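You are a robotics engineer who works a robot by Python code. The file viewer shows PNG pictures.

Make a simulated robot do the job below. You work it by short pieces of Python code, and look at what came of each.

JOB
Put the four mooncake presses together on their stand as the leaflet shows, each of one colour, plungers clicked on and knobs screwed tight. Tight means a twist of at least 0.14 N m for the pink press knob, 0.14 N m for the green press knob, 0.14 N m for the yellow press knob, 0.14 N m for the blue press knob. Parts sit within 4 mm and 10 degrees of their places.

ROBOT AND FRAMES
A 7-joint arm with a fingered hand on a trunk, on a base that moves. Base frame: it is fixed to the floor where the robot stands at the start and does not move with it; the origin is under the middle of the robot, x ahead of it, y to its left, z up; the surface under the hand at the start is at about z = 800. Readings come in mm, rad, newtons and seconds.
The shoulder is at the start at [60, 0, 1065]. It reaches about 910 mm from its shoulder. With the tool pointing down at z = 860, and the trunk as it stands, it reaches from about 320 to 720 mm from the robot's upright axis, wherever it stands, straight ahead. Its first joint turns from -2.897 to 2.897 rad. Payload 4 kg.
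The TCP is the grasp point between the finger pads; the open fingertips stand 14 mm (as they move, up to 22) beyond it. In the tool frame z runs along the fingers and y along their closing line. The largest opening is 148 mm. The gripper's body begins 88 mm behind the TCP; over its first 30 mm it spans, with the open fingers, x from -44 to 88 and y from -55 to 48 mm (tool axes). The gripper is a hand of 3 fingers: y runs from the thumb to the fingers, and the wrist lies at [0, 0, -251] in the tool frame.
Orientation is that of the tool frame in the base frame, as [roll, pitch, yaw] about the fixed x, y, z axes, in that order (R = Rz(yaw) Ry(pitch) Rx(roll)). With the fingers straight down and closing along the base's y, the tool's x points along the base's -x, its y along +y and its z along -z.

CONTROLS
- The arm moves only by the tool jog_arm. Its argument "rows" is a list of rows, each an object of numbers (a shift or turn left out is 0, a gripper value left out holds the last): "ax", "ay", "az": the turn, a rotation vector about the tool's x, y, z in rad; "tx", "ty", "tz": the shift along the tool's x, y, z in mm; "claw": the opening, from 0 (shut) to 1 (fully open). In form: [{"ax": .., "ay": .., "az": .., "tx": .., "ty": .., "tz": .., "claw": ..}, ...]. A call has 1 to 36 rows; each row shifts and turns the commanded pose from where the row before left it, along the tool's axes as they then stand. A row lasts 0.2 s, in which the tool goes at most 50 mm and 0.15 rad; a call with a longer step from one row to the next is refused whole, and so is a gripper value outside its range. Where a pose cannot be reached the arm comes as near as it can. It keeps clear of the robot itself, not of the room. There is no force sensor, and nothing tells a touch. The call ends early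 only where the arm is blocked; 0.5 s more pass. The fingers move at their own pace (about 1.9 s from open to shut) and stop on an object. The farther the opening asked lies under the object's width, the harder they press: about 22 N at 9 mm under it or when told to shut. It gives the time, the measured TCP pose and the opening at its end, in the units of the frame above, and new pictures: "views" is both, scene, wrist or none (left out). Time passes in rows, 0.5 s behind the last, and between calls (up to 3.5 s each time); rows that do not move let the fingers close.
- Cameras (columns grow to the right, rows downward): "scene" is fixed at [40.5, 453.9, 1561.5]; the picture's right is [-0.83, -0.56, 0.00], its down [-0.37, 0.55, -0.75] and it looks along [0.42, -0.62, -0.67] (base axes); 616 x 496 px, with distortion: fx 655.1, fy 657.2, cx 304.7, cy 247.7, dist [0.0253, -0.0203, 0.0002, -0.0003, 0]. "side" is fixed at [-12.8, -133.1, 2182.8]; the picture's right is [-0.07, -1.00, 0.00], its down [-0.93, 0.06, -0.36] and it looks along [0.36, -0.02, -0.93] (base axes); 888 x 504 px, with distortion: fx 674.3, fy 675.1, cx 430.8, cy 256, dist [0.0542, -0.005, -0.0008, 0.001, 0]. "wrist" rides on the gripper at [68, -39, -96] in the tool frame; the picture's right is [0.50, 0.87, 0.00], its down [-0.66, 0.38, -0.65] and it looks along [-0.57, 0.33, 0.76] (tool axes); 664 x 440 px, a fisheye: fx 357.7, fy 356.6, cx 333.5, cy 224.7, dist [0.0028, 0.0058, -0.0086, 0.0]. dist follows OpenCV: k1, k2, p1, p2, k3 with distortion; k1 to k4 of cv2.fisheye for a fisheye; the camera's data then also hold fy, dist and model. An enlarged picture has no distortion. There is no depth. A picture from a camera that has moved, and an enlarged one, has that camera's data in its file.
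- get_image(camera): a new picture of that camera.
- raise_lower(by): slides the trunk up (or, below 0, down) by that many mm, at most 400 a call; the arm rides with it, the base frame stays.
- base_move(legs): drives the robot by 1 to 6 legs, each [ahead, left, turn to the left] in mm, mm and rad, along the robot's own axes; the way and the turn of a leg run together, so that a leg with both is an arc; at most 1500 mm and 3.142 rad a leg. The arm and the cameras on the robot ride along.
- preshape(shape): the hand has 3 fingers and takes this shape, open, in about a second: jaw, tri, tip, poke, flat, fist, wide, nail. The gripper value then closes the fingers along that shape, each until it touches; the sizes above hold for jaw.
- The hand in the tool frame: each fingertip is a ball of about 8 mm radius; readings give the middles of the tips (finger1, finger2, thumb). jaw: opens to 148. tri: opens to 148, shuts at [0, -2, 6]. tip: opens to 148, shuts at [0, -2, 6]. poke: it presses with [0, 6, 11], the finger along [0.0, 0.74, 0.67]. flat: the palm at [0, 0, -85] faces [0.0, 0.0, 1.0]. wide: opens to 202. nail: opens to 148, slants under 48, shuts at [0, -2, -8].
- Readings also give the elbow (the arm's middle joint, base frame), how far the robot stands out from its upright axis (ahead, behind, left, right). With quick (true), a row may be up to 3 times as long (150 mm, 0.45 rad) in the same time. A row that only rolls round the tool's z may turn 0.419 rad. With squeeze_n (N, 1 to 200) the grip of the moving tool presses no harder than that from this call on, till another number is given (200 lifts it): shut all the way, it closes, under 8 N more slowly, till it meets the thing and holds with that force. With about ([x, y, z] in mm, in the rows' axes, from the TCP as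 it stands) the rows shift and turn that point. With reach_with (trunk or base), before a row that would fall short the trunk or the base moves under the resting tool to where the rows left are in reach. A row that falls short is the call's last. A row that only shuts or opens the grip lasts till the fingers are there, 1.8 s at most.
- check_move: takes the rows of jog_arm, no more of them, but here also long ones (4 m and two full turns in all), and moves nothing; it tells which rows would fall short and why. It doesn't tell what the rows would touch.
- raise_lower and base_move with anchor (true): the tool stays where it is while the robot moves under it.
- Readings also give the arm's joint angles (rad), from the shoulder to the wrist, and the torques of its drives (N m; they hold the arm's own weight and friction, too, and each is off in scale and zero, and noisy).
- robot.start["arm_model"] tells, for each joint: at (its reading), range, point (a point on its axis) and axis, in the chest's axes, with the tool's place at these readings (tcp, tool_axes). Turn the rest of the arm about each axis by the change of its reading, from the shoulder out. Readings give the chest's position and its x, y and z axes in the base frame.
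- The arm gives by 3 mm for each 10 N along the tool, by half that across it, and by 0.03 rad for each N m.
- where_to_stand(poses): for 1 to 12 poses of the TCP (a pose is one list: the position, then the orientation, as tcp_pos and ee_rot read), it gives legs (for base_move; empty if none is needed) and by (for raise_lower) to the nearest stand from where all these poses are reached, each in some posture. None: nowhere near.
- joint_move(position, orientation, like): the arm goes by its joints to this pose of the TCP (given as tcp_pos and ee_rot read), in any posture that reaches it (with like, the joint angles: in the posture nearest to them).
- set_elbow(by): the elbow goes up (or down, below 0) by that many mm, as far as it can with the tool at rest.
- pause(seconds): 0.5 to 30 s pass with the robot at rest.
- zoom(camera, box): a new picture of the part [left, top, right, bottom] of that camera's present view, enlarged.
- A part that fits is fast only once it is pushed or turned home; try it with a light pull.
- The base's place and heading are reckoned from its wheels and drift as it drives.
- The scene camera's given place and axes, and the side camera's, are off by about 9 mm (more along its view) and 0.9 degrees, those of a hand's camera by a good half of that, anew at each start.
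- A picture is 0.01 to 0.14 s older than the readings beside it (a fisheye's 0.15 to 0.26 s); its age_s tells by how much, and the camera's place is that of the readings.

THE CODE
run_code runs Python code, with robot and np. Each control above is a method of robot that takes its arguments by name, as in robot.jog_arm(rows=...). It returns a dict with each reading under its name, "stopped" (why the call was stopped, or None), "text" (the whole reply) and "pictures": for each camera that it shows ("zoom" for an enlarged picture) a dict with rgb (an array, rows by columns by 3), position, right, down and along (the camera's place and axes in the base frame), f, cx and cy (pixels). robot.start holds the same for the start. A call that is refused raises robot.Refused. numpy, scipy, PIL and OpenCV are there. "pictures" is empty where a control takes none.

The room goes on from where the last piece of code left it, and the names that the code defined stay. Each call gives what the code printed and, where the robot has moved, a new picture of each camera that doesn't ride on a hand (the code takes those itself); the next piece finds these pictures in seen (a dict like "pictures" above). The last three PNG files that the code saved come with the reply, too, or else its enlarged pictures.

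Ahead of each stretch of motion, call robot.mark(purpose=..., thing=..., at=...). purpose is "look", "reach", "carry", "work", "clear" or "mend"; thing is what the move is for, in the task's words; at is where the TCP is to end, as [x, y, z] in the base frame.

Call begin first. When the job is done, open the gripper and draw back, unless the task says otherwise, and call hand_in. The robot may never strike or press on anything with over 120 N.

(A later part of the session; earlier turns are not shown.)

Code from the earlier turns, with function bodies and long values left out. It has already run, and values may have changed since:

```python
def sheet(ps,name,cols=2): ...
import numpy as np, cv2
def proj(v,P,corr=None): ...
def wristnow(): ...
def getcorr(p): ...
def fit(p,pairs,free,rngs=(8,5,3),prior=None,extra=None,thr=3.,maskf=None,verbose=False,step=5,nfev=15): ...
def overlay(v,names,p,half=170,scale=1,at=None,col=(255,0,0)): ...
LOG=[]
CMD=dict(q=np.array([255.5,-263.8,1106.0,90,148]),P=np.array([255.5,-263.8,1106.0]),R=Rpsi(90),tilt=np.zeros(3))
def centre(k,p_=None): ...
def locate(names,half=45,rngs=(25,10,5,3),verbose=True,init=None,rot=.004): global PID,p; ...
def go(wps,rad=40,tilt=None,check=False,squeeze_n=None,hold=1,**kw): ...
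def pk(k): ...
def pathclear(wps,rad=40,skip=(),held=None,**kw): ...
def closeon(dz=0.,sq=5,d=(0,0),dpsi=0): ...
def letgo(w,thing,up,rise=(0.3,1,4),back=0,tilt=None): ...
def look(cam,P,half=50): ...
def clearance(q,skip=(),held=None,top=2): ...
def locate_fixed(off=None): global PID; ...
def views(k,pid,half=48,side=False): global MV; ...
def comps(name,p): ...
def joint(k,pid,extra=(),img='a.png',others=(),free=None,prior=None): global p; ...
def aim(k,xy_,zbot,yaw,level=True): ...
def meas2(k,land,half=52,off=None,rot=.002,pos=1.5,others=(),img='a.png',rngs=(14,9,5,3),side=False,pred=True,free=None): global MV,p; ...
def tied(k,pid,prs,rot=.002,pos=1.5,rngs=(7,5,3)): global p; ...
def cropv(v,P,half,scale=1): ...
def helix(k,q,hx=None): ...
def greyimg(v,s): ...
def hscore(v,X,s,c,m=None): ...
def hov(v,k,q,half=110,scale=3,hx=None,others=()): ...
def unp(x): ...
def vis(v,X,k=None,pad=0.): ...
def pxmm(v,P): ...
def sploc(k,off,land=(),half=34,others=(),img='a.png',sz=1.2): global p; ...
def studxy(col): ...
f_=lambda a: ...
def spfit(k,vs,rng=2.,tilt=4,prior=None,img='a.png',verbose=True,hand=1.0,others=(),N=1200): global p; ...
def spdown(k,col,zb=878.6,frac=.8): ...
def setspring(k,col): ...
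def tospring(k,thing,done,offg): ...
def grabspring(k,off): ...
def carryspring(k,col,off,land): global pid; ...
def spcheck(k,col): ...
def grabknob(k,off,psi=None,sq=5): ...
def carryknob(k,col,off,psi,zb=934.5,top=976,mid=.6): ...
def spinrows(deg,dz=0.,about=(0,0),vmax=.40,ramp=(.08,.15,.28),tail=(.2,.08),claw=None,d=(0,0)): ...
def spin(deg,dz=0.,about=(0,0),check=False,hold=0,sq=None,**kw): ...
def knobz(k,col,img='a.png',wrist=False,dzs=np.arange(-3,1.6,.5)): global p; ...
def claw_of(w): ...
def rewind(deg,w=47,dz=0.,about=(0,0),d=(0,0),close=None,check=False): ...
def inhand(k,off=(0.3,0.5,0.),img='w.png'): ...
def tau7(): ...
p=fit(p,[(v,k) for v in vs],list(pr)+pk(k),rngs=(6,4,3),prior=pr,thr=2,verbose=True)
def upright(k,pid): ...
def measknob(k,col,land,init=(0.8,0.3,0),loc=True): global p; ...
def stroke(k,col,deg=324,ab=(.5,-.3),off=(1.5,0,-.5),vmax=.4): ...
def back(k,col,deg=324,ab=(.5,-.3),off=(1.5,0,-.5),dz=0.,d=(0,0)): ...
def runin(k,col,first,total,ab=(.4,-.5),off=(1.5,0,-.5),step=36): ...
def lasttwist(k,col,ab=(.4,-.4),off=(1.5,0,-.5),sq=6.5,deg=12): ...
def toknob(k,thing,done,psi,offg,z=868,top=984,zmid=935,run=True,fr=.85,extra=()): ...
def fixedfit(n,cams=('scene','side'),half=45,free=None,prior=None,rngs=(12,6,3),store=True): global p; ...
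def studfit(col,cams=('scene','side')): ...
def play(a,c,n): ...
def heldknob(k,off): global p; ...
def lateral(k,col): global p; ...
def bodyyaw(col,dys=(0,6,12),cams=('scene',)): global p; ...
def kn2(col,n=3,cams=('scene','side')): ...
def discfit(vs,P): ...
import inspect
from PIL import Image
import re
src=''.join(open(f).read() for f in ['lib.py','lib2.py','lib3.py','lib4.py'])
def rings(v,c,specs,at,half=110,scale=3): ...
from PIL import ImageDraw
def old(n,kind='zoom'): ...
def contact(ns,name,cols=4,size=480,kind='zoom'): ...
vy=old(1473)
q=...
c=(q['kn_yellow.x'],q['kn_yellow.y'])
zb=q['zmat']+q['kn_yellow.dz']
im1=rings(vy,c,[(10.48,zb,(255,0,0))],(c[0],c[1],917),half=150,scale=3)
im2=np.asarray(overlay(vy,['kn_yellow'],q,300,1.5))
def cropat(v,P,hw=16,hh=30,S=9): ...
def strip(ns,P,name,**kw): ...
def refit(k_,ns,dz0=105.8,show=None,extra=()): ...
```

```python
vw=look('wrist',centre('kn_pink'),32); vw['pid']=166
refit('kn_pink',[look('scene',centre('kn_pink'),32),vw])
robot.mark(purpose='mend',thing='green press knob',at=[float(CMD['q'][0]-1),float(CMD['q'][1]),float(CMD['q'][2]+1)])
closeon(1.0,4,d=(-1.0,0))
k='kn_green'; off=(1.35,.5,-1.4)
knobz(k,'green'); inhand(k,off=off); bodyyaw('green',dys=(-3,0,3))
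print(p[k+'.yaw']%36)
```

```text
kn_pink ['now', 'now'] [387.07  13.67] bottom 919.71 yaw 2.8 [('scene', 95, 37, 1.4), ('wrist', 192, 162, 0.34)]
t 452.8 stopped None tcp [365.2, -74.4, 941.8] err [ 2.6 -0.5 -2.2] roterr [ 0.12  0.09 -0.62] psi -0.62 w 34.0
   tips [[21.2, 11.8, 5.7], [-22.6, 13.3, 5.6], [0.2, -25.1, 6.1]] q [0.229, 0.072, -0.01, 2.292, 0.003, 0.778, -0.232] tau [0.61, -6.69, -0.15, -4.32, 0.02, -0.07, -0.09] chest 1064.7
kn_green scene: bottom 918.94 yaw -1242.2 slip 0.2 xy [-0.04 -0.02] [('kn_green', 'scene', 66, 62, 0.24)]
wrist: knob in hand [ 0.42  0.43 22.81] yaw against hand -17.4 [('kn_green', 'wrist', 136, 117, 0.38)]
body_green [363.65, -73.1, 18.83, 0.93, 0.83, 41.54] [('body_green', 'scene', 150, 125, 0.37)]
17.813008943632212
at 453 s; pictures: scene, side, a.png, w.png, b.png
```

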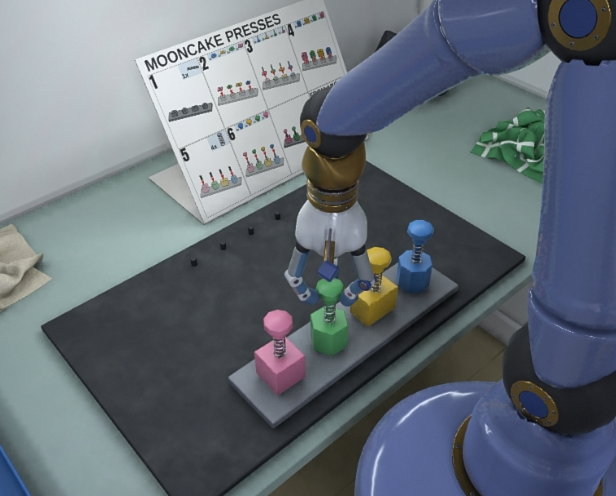

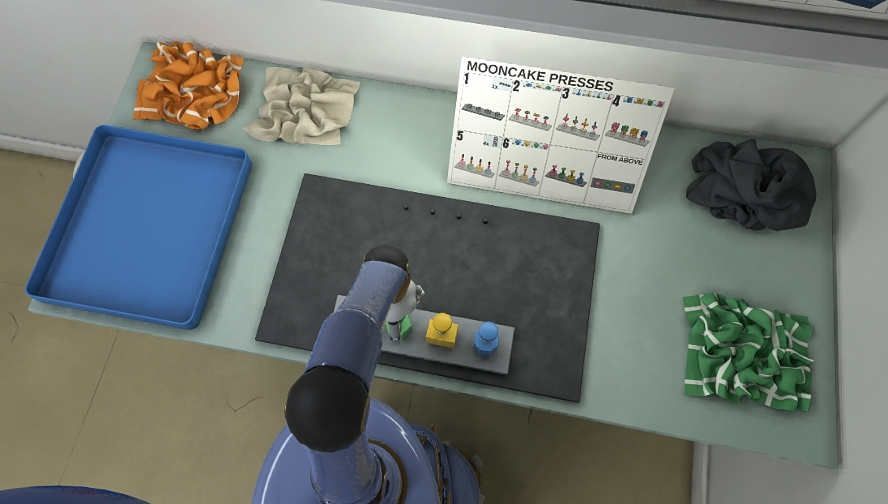

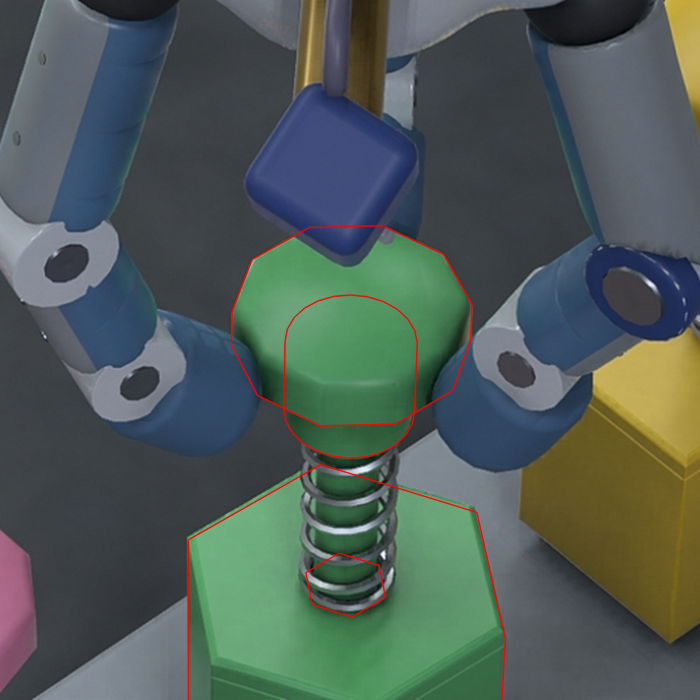

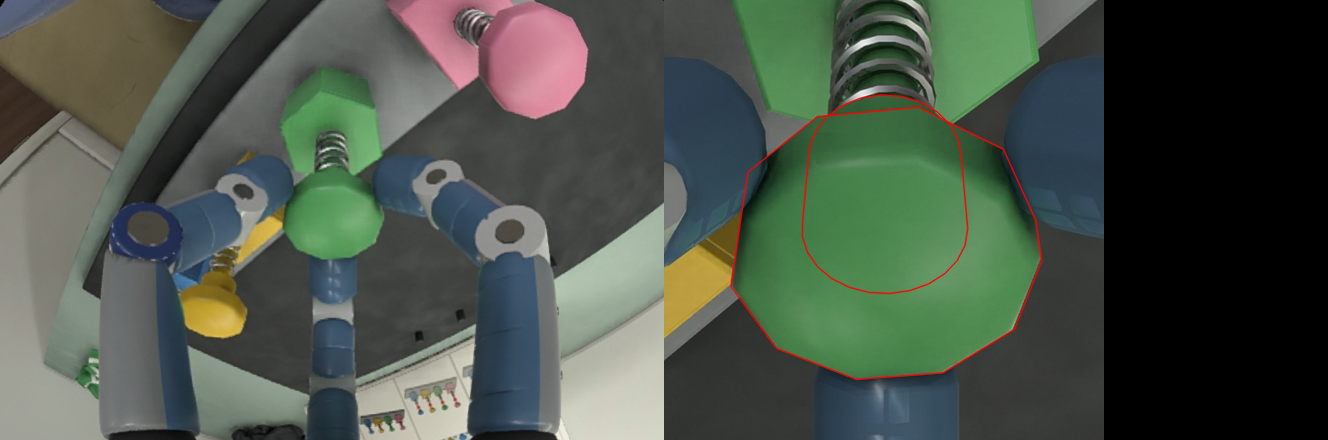

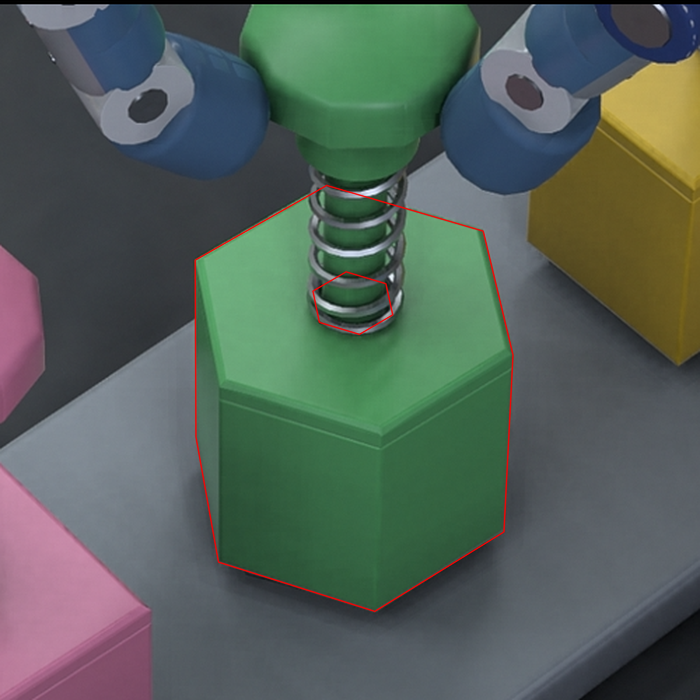

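```python
spin(-7.5,0,about=(.4,.4),vmax=.07,ramp=(.03,),tail=(.03,))
p[k+'.yaw']+=6
knobz(k,'green'); inhand(k,off=off); bodyyaw('green',dys=(0,4,8))
print(p[k+'.yaw']%36, tau7())
```

```text
t 454.0 stopped None tcp [364.0, -74.4, 943.4] err [ 1.4 -0.5 -0.6] roterr [ 0.04  0.15 -0.33] psi 7.17 w 33.7
   tips [[21.2, 11.8, 5.7], [-22.6, 13.3, 5.6], [0.2, -25.1, 6.1]] q [0.234, 0.068, -0.003, 2.295, 0.002, 0.782, -0.363] tau [0.39, -7.36, 0.3, -4.22, -0.11, -0.02, -0.11] chest 1064.7
kn_green scene: bottom 918.68 yaw -1234.2 slip 2.0 xy [-0.3  -0.18] [('kn_green', 'scene', 65, 58, 0.27)]
wrist: knob in hand [ 0.5   0.38 22.2 ] yaw against hand 18.0 [('kn_green', 'wrist', 140, 102, 0.36)]
body_green [363.9, -73.43, 18.78, 0.87, 0.57, 48.46] [('body_green', 'scene', 148, 114, 0.39)]
25.77639384542863 -0.11
at 454 s; pictures: scene, side, a.png, w.png, b.png
```

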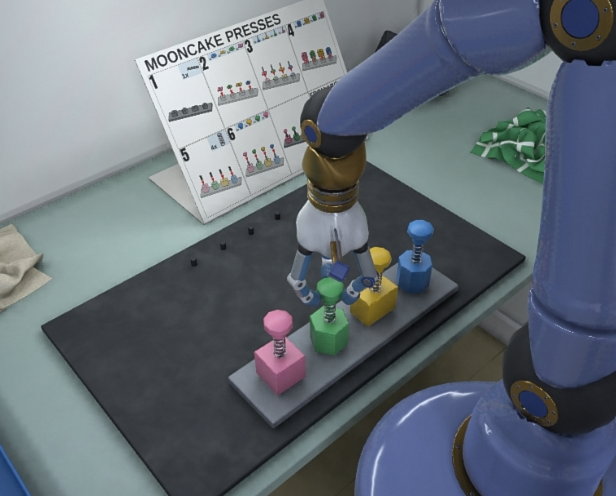

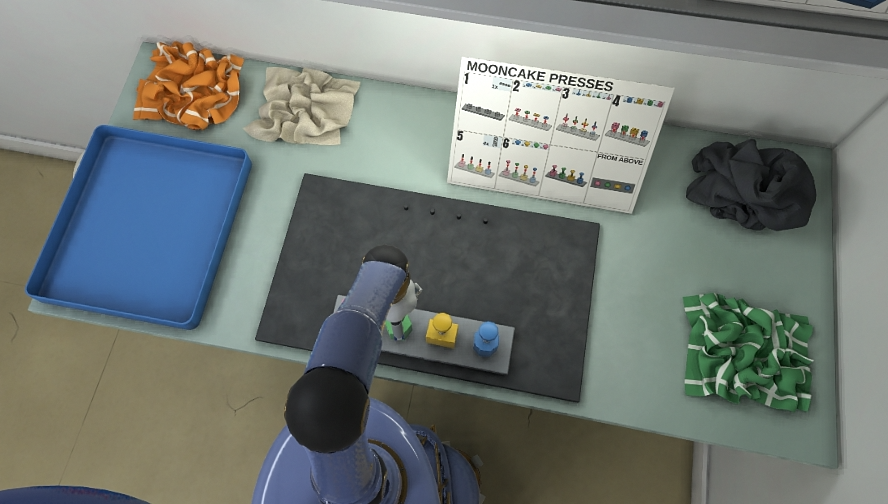

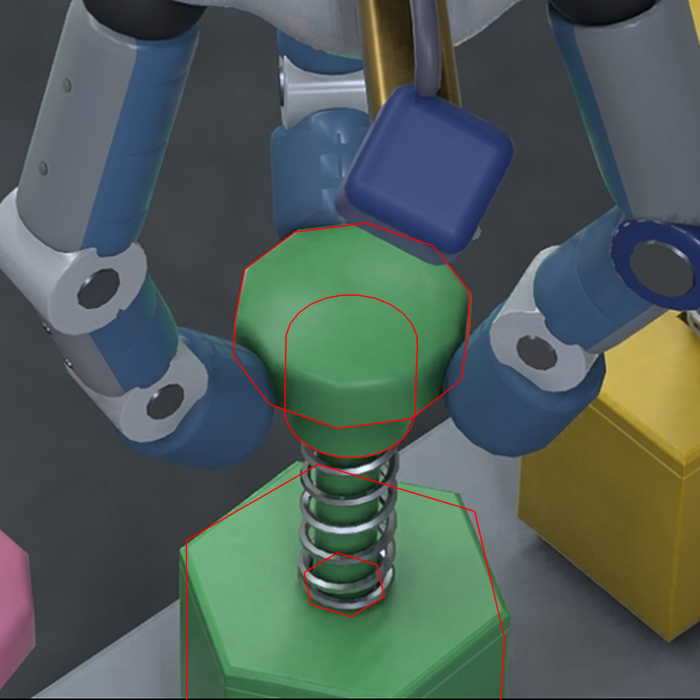

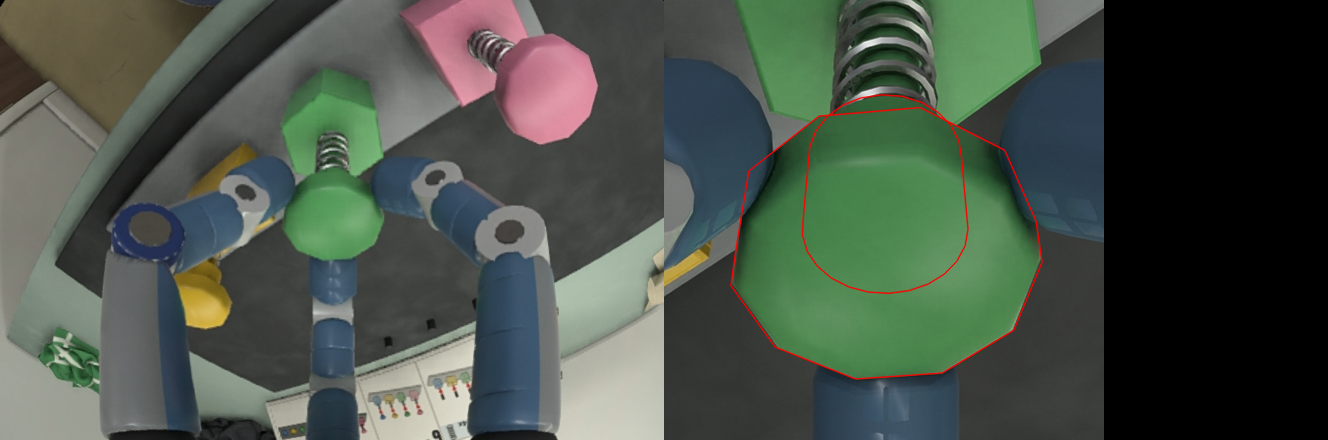

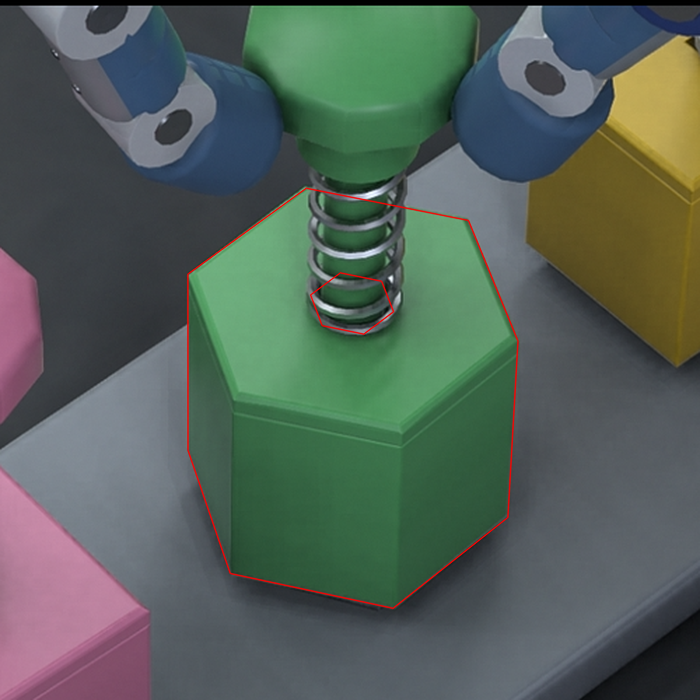

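```python
for c_,r_ in LOG:
    if 390<r_['t']<400: print(round(r_['t'],1),np.round(c_['q'],1),np.round(r_['tcp_pos'],1))
B=np.array([318.11,-248.25]); tgt=(B[0]-.3,B[1]-.3,943.6)
c0=CMD['q'].copy()
wp=[(c0[0],c0[1],982,None,48),(tgt[0],tgt[1],982,20,48),(tgt[0],tgt[1],tgt[2],20,48)]
CMD['q']=np.array([c0[0],c0[1],957,c0[3],48.])
try: pc=pathclear(wp,20); print(pc)
finally: CMD['q']=c0
assert pc[0][0]>2.5
letgo(48,'green press knob',957)
robot.mark(purpose='reach',thing='blue press knob',at=[float(v) for v in tgt])
go(wp,20)
k='kn_blue'
pid=locate(['kn_blue','body_blue'],init=np.array([.5,.5,-.5]))
Image.fromarray(wristnow()['rgb']).save('w.png')
```

```text
391.6 [ 317.6 -249.8  943.7  120.     0. ] [ 316.8 -249.2  943.1]
394.5 [ 317.7 -249.   943.1  -50.     0. ] [ 318.5 -249.1  942.3]
395.8 [ 317.7 -249.   943.1  -37.     0. ] [ 318.3 -248.9  942. ]
397.1 [ 318.4 -248.6  943.1  -28.     0. ] [ 318.6 -248.7  942.2]
399.5 [ 318.4 -248.6  958.   -28.    48. ] [ 319.7 -247.6  957.1]
[(5.0, 'kn_blue', [319.0, -249.0, 948.0]), (7.3, 'kn_green', [364.0, -74.0, 956.0]), (14.2, 'kn_yellow', [319.0, -249.0, 943.0]), (19.7, 'plg_blue', [319.0, -249.0, 943.0])]
t 456.2 stopped None tcp [363.2, -73.4, 956.0] err [ 0.6  0.5 -1. ] roterr [ 0.05  0.04 -0.33] psi 7.17 w 45.8
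   tips [[26.7, 15.8, 6.4], [-27.8, 15.8, 6.1], [-0.4, -31.9, 6.5]] q [0.234, 0.042, -0.005, 2.276, 0.002, 0.826, -0.365] tau [0.78, -6.02, -0.31, -4.41, 0.0, -0.08, -0.09] chest 1064.7
t 458.5 stopped None tcp [317.5, -249.4, 943.7] err [-0.3 -0.8  0.1] roterr [ 0.12  0.01 -0.45] psi 19.55 w 46.3
   tips [[26.7, 15.8, 6.4], [-27.8, 15.8, 6.1], [-0.4, -31.9, 6.5]] q [0.6, 0.185, -0.187, 2.14, 0.049, 0.822, -1.157] tau [0.23, -8.39, -0.47, -4.02, -0.13, -0.18, -0.02] chest 1064.3
[('kn_blue', 'wrist', 153, 141, 0.44), ('body_blue', 'wrist', 205, 154, 0.43)]
pid 169 true [ 316.97 -249.99  942.8 ] true-read [-0.53 -0.59 -0.9 ] true-cmd [-0.84 -1.44 -0.8 ] rot true-cmd [ 0.53  0.29 -1.47]
at 459 s; pictures: scene, side, w.png
```

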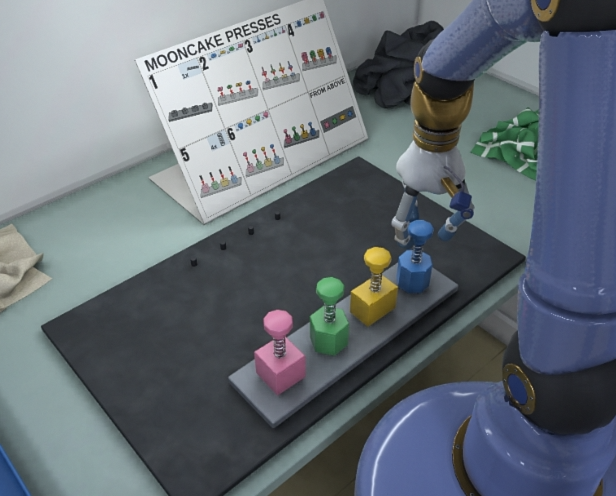

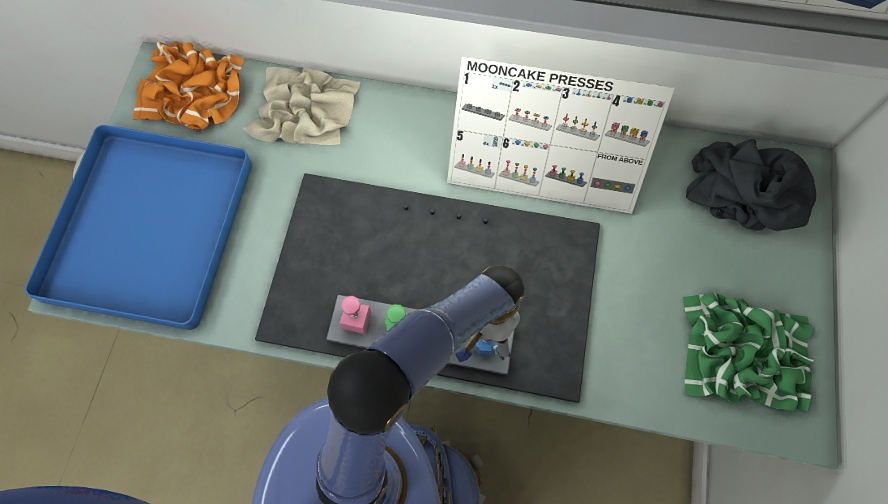

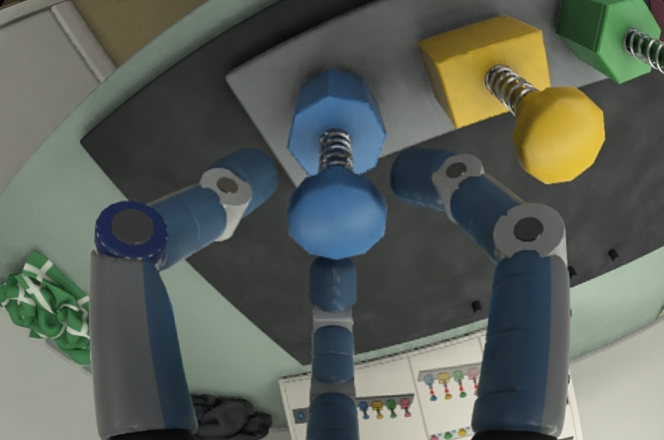

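```python
kn2('pink',1); bodyyaw('pink',dys=(-3,0,3),cams=('scene','side'))
robot.mark(purpose='work',thing='blue press knob',at=[float(CMD['q'][0]+1.3),float(CMD['q'][1]+1.5),float(CMD['q'][2])])
closeon(0.,6.5,d=(1.3,1.5))
off=(-.8,-1.4,-.8); ab=(.3,.3)
knobz(k,'blue',img=None); t_,rel0=inhand(k,off=off,img=None); y_start=p[k+'.yaw']
spin(32,0,about=ab,vmax=.12,ramp=(.05,),tail=(.06,.03))
p[k+'.yaw']-=16
inhand(k,off=off); knobz(k,'blue'); bodyyaw('blue',dys=(-12,-8,-4,0))
print('turned',y_start-p[k+'.yaw'],'twist',tau7()+.07)
```

```text
kn_pink [386.52, 13.77, 106.0, 0.0, 0.0, -1040.62] bottom 919.75 [('scene', 98, 97, 0.25), ('side', 56, 51, 0.25)]
== kn_pink [386.52  13.77] bottom 919.75 yaw 3.4
body_pink [386.62, 13.77, 18.24, -0.04, 0.25, 73.1] [('body_pink', 'scene', 182, 134, 0.29), ('body_pink', 'side', 88, 80, 0.3)]
t 459.8 stopped None tcp [318.1, -246.6, 943.8] err [-1.   0.5  0.2] roterr [ 0.12  0.01 -0.45] psi 19.55 w 31.6
   tips [[19.7, 11.9, 5.8], [-21.8, 13.4, 6.0], [0.0, -24.0, 7.1]] q [0.595, 0.185, -0.183, 2.142, 0.047, 0.82, -1.148] tau [0.64, -7.91, -0.31, -4.1, 0.05, -0.2, -0.11] chest 1064.2
kn_blue scene: bottom 919.48 yaw -21.2 slip 0.5 xy [0.25 0.1 ] [('kn_blue', 'scene', 52, 46, 0.46)]
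wrist: knob in hand [-4.100e-01 -1.000e-02  2.334e+01] yaw against hand -4.9 [('kn_blue', 'wrist', 137, 134, 0.48)]
t 461.6 stopped None tcp [318.6, -246.7, 943.7] err [-0.3  0.2  0.1] roterr [-0.08  0.17  0.38] psi -11.62 w 30.5
   tips [[20.4, 8.7, 6.7], [-20.6, 15.3, 6.4], [0.0, -24.0, 7.1]] q [0.527, 0.188, -0.253, 2.142, 0.059, 0.82, -0.611] tau [0.91, -7.87, -0.1, -3.9, 0.47, 0.0, 0.18] chest 1064.3
wrist: knob in hand [ 0.33  0.51 22.66] yaw against hand 8.0 [('kn_blue', 'wrist', 133, 99, 0.37)]
kn_blue scene: bottom 919.47 yaw -40.2 slip -3.0 xy [0.3  0.12] [('kn_blue', 'scene', 61, 54, 0.47)]
body_blue [318.43, -247.96, 18.74, -0.22, 0.41, -21.92] [('body_blue', 'scene', 128, 101, 0.3)]
turned 18.96539313567534 twist 0.25
at 462 s; pictures: scene, side, w.png, a.png, b.png
```

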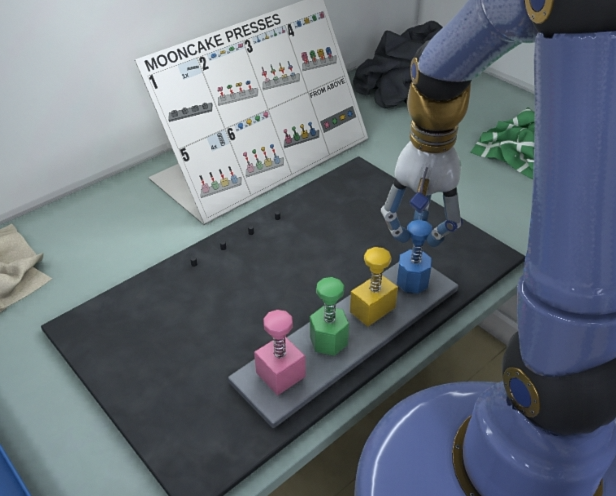

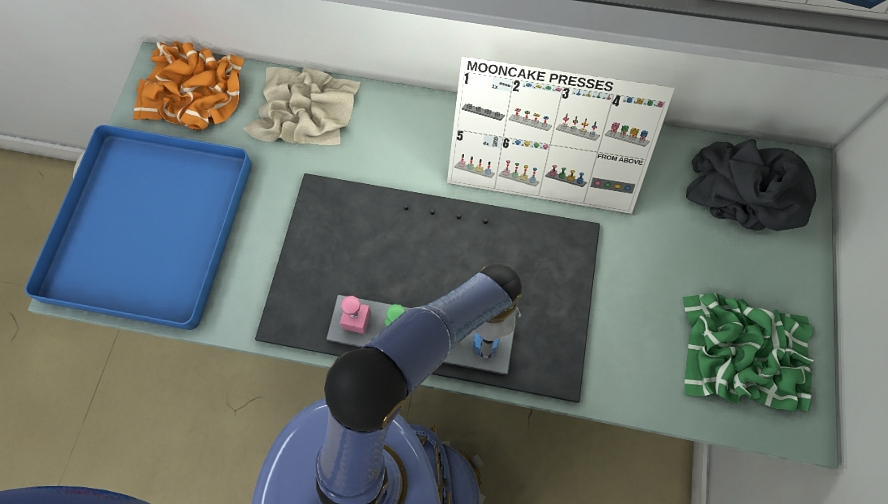

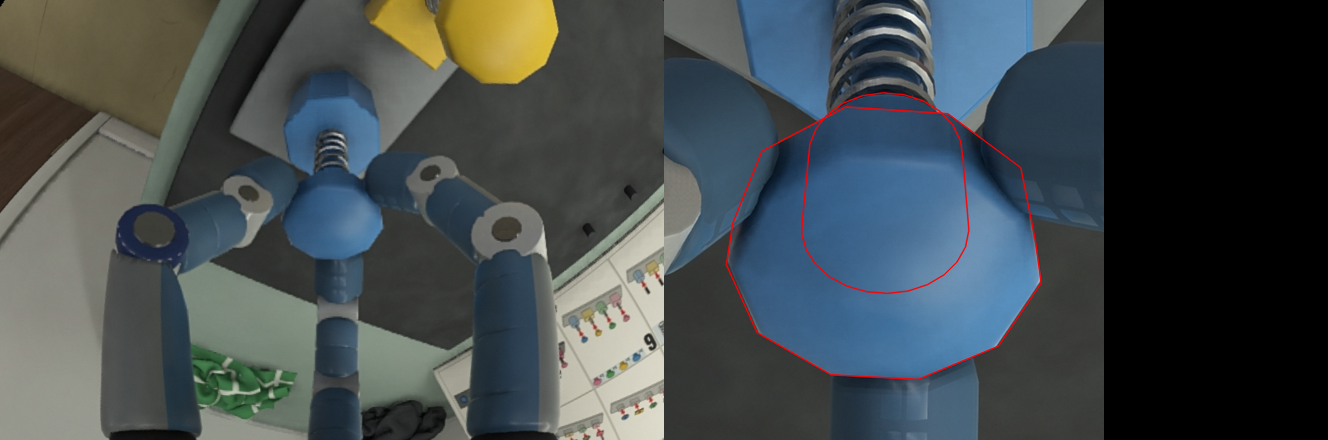

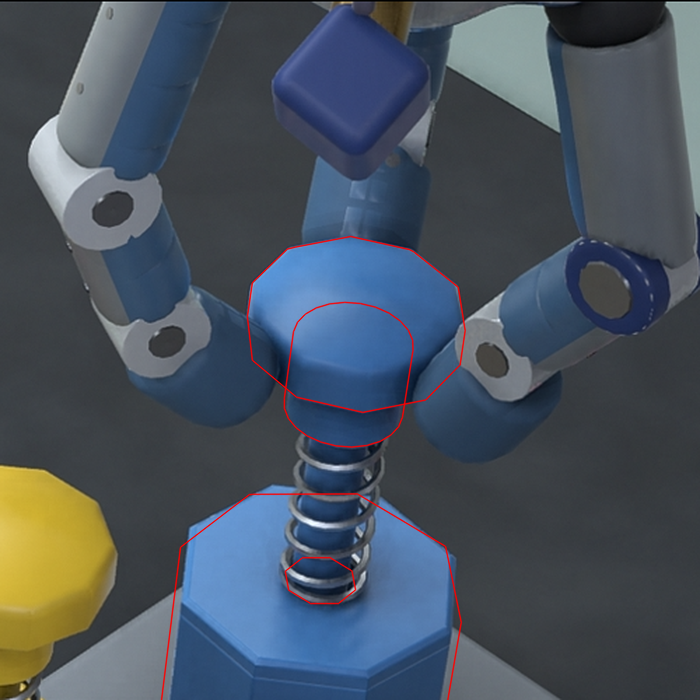

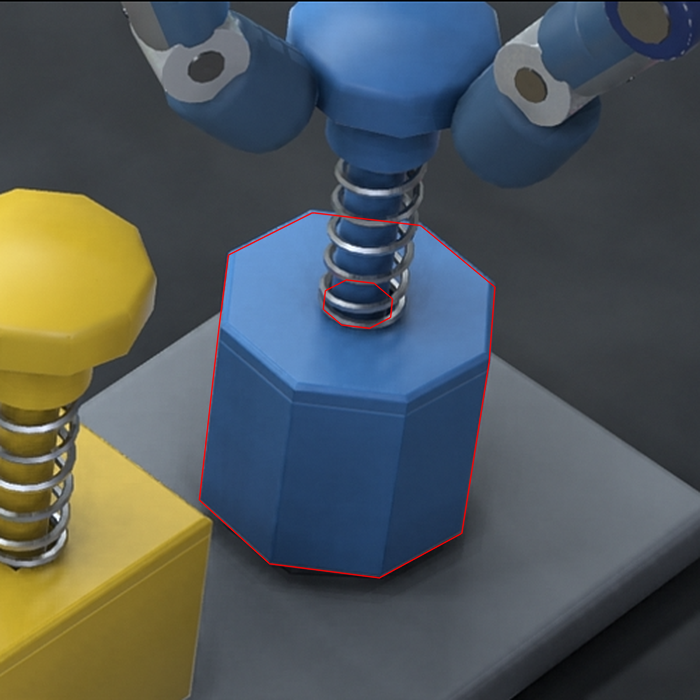

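```python
y1=p[k+'.yaw']
lasttwist(k,'blue',ab=ab,off=off,sq=7,deg=11)
bodyyaw('blue',dys=(-3,0,3)); print('turned',y1-p[k+'.yaw'])
```

```text
t 462.9 stopped None tcp [320.0, -245.3, 942.9] err [ 1.1  1.5 -0.7] roterr [-0.12  0.15 -0.31] psi -23.31 w 32.2
   tips [[17.2, 13.0, 5.2], [-25.3, 12.0, 5.4], [0.6, -22.5, 5.5]] q [0.503, 0.187, -0.279, 2.145, 0.066, 0.819, -0.417] tau [1.04, -8.37, -1.94, -4.04, -0.33, -0.06, -0.1] chest 1064.2
wrist: knob in hand [-2.2   1.17 22.85] yaw against hand -3.8 [('kn_blue', 'wrist', 130, 128, 0.29)]
kn_blue scene: bottom 920.37 yaw -25.5 slip 14.6 xy [-0.8  -0.31] [('kn_blue', 'scene', 58, 53, 0.32)]
twist about -0.03 N m
body_blue [318.38, -248.18, 18.73, -0.17, 0.12, -22.1] [('body_blue', 'scene', 126, 97, 0.42)]
turned -14.648353230004233
at 463 s; pictures: scene, side, w.png, a.png, b.png
```

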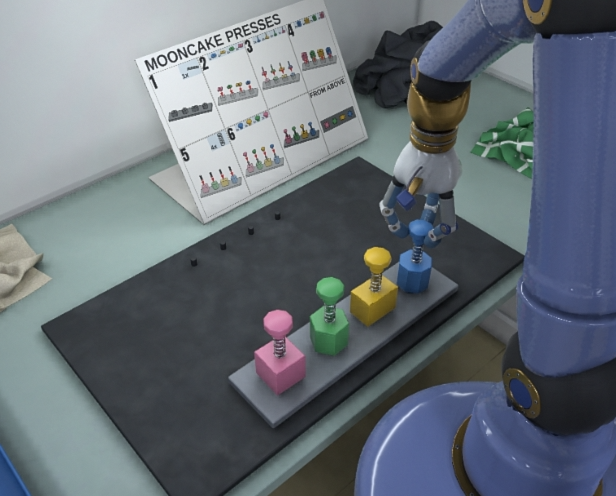

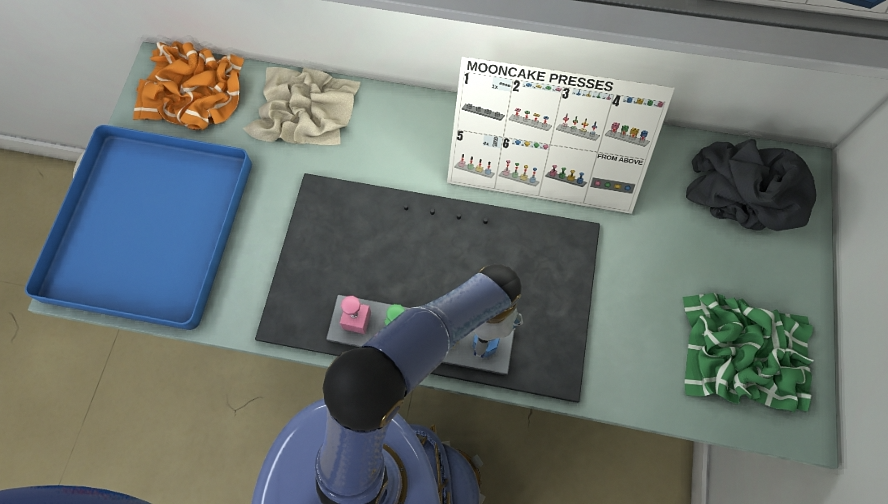

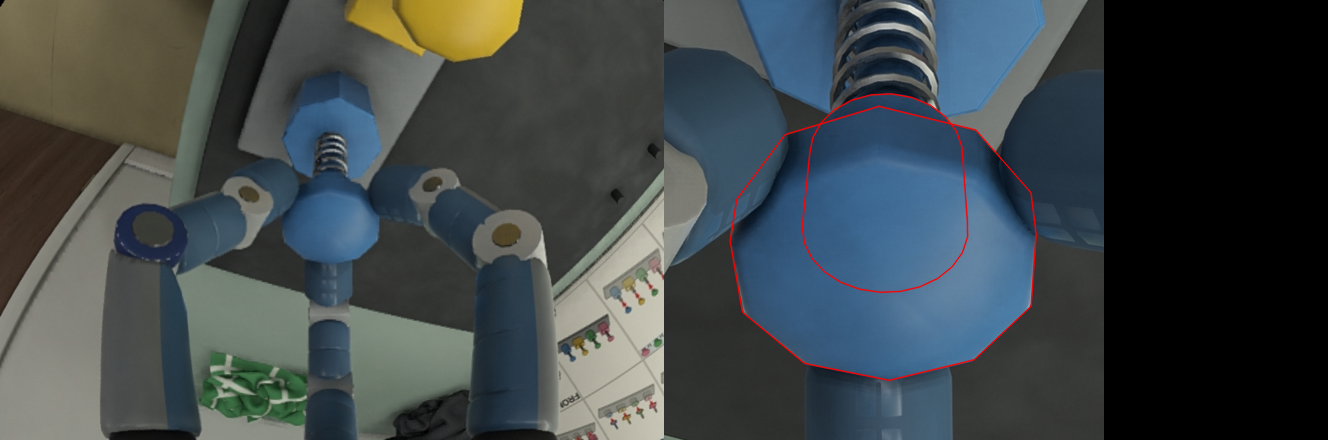

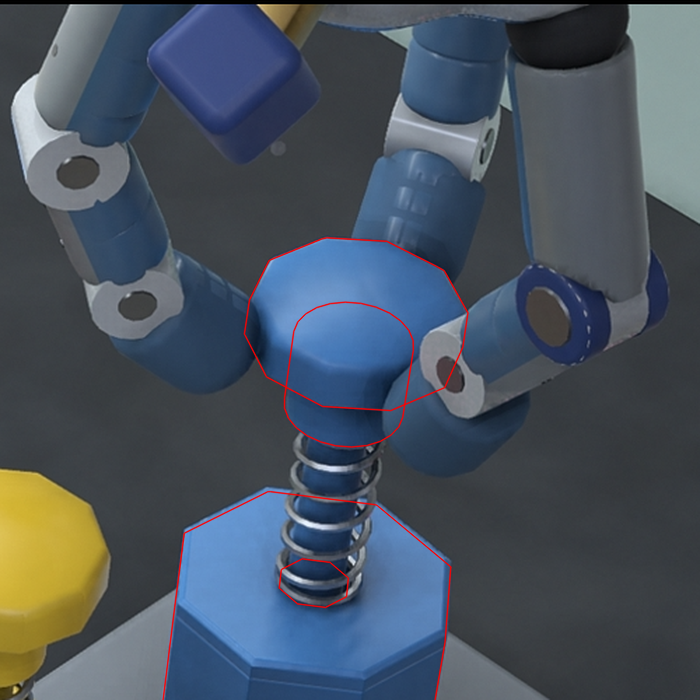

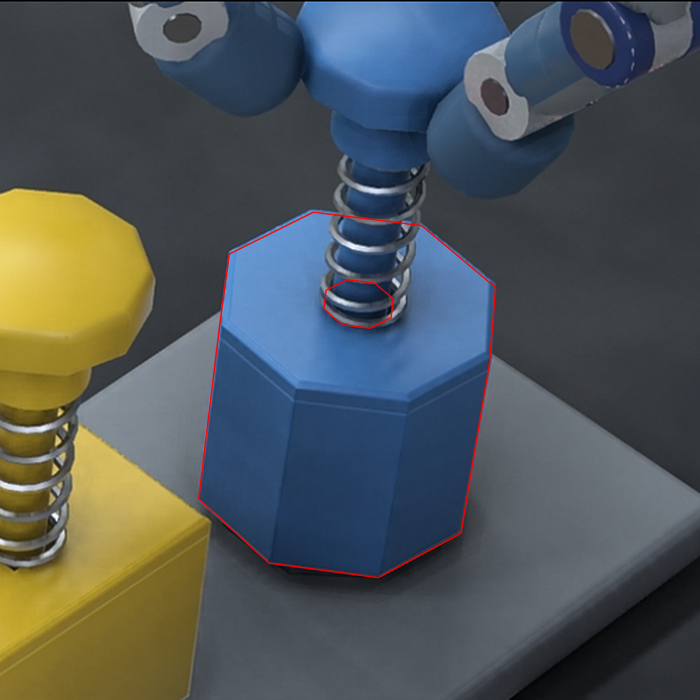

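```python
p[k+'.yaw']-=36
y2=p[k+'.yaw']
spin(70,-.25,about=(0.,0.1),vmax=.25,ramp=(.08,),tail=(.12,.05),sq=6)
p[k+'.yaw']-=68
inhand(k,off=off); knobz(k,'blue'); bodyyaw('blue',dys=(-3,0,3)); print('turned',y2-p[k+'.yaw'],'twist',tau7()+.07)
```

```text
t 464.5 stopped None tcp [319.9, -245.5, 942.9] err [ 0.9  1.3 -0.4] roterr [ 0.15  0.05 -0.04] psi -93.04 w 30.6
   tips [[22.2, 10.6, 5.9], [-21.9, 13.1, 5.4], [-0.6, -21.6, 6.7]] q [0.36, 0.199, -0.442, 2.143, 0.117, 0.824, 0.75] tau [1.21, -6.43, -2.28, -2.88, -0.11, 0.31, 0.17] chest 1064.3
wrist: knob in hand [ 0.44  2.4  23.47] yaw against hand -14.9 [('kn_blue', 'wrist', 135, 112, 0.29)]
kn_blue scene: bottom 919.45 yaw -140.6 slip -11.1 xy [-0.49 -0.19] [('kn_blue', 'scene', 48, 37, 0.4)]
body_blue [318.43, -247.96, 18.75, -0.0, 0.15, -22.21] [('body_blue', 'scene', 127, 101, 0.29)]
turned 79.09359414505312 twist 0.24000000000000002
at 464 s; pictures: scene, side, w.png, a.png, b.png
```

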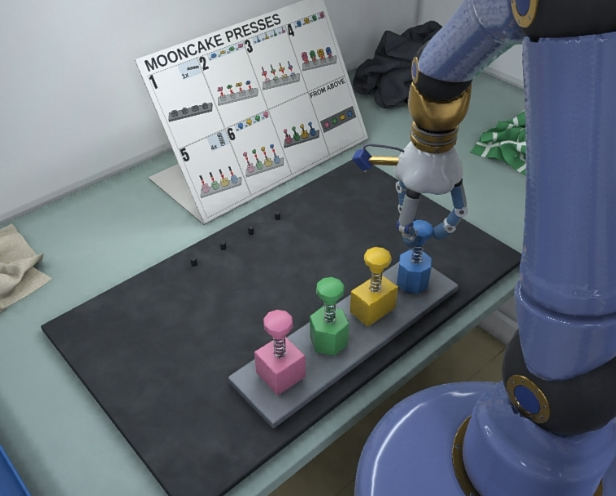

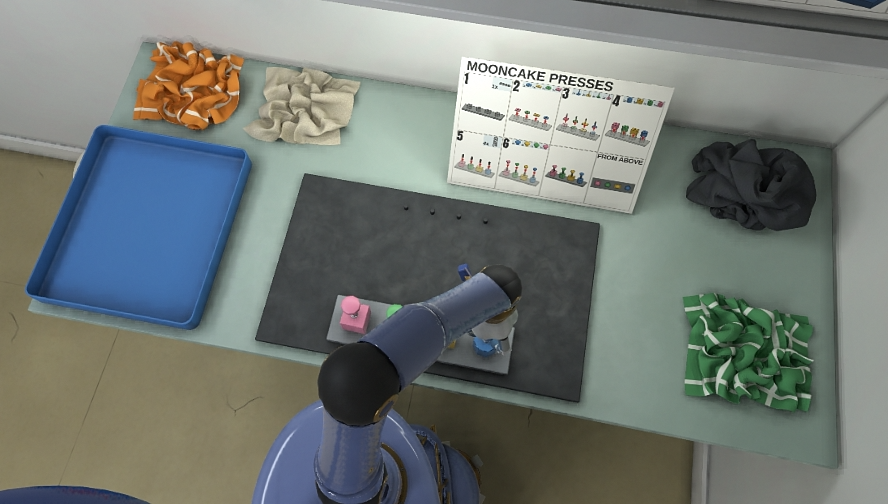

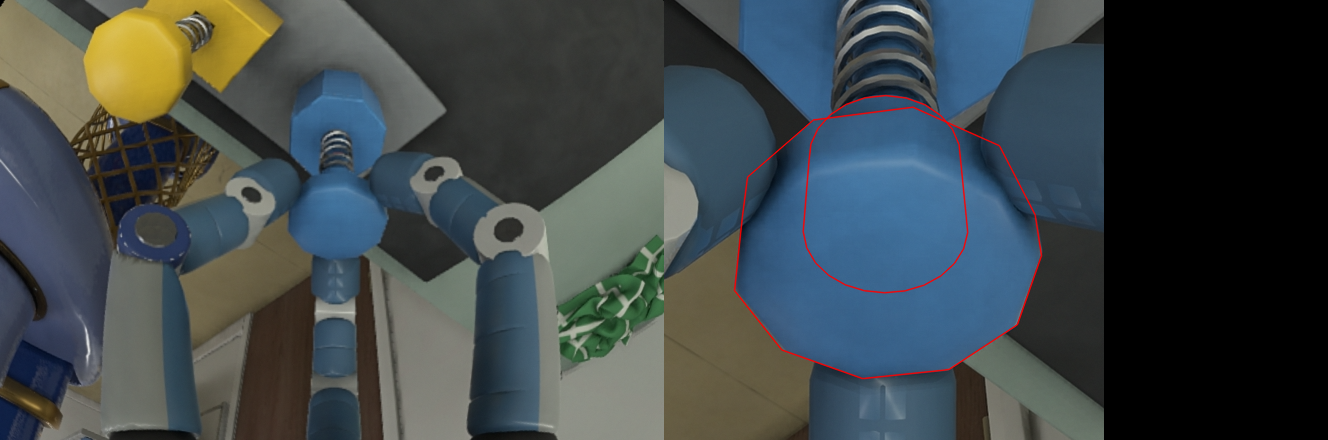

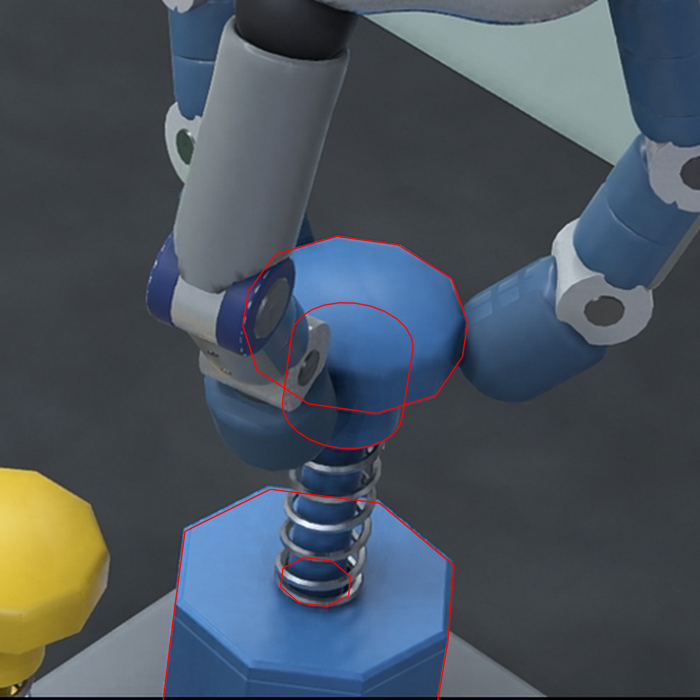

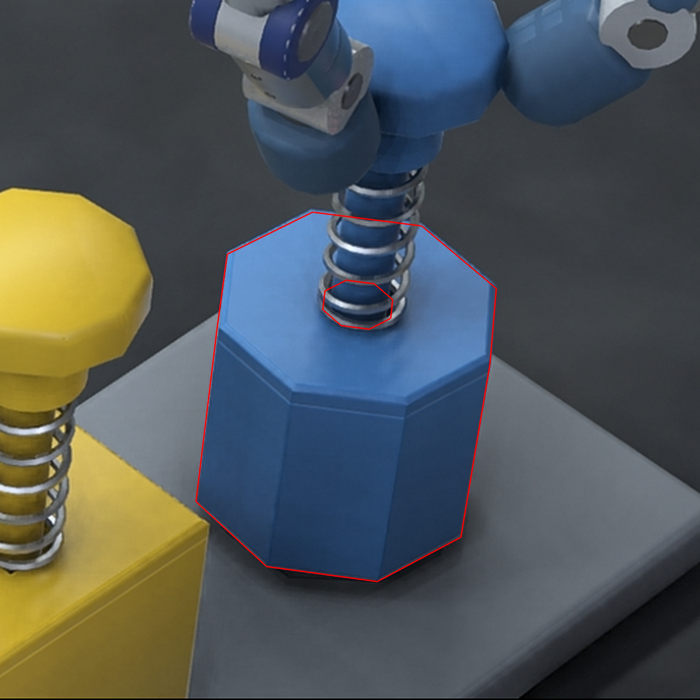

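```python
rewind(108,about=(0.,0.1))
q=refit('kn_blue',[look(cm,centre('kn_blue'),32) for cm in ('scene','side')])
for s in pk('kn_blue'): p[s]=q[s]
vs=[look(cm,centre('kn_blue'),32) for cm in ('scene','side')]
sheet([overlay(v,['kn_blue'],p,230,1.5) for v in vs],'a.png',2)
bodyyaw('blue',dys=(-3,0,3),cams=('scene','side'))
pid=locate(['kn_blue','body_blue'],init=np.array([-.8,-1.4,-.8]))
```

```text
t 467.5 stopped None tcp [319.9, -245.3, 942.6] err [ 1.   1.6 -0.7] roterr [-0.05  0.2  -0.38] psi 14.62 w 46.5
   tips [[27.9, 15.5, 6.3], [-26.9, 16.1, 6.0], [0.2, -31.6, 6.2]] q [0.579, 0.187, -0.197, 2.143, 0.047, 0.82, -1.061] tau [1.18, -7.78, -0.29, -4.17, 0.05, -0.07, -0.04] chest 1064.3
kn_blue ['now', 'now'] [ 318.35 -248.13] bottom 919.66 yaw 3.3 [('scene', 85, 80, 0.45), ('side', 16, 13, 0.23)]
body_blue [318.52, -248.23, 18.49, -0.09, 0.21, -22.01] [('body_blue', 'scene', 127, 101, 0.37), ('body_blue', 'side', 37, 34, 0.18)]
[('kn_blue', 'wrist', 156, 131, 0.34), ('body_blue', 'wrist', 207, 158, 0.55)]
pid 174 true [ 318.49 -247.21  942.4 ] true-read [-1.41 -1.91 -0.2 ] true-cmd [-0.4  -0.32 -0.95] rot true-cmd [ 0.18  0.5  -0.86]
at 468 s; pictures: scene, side, a.png, b.png
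```

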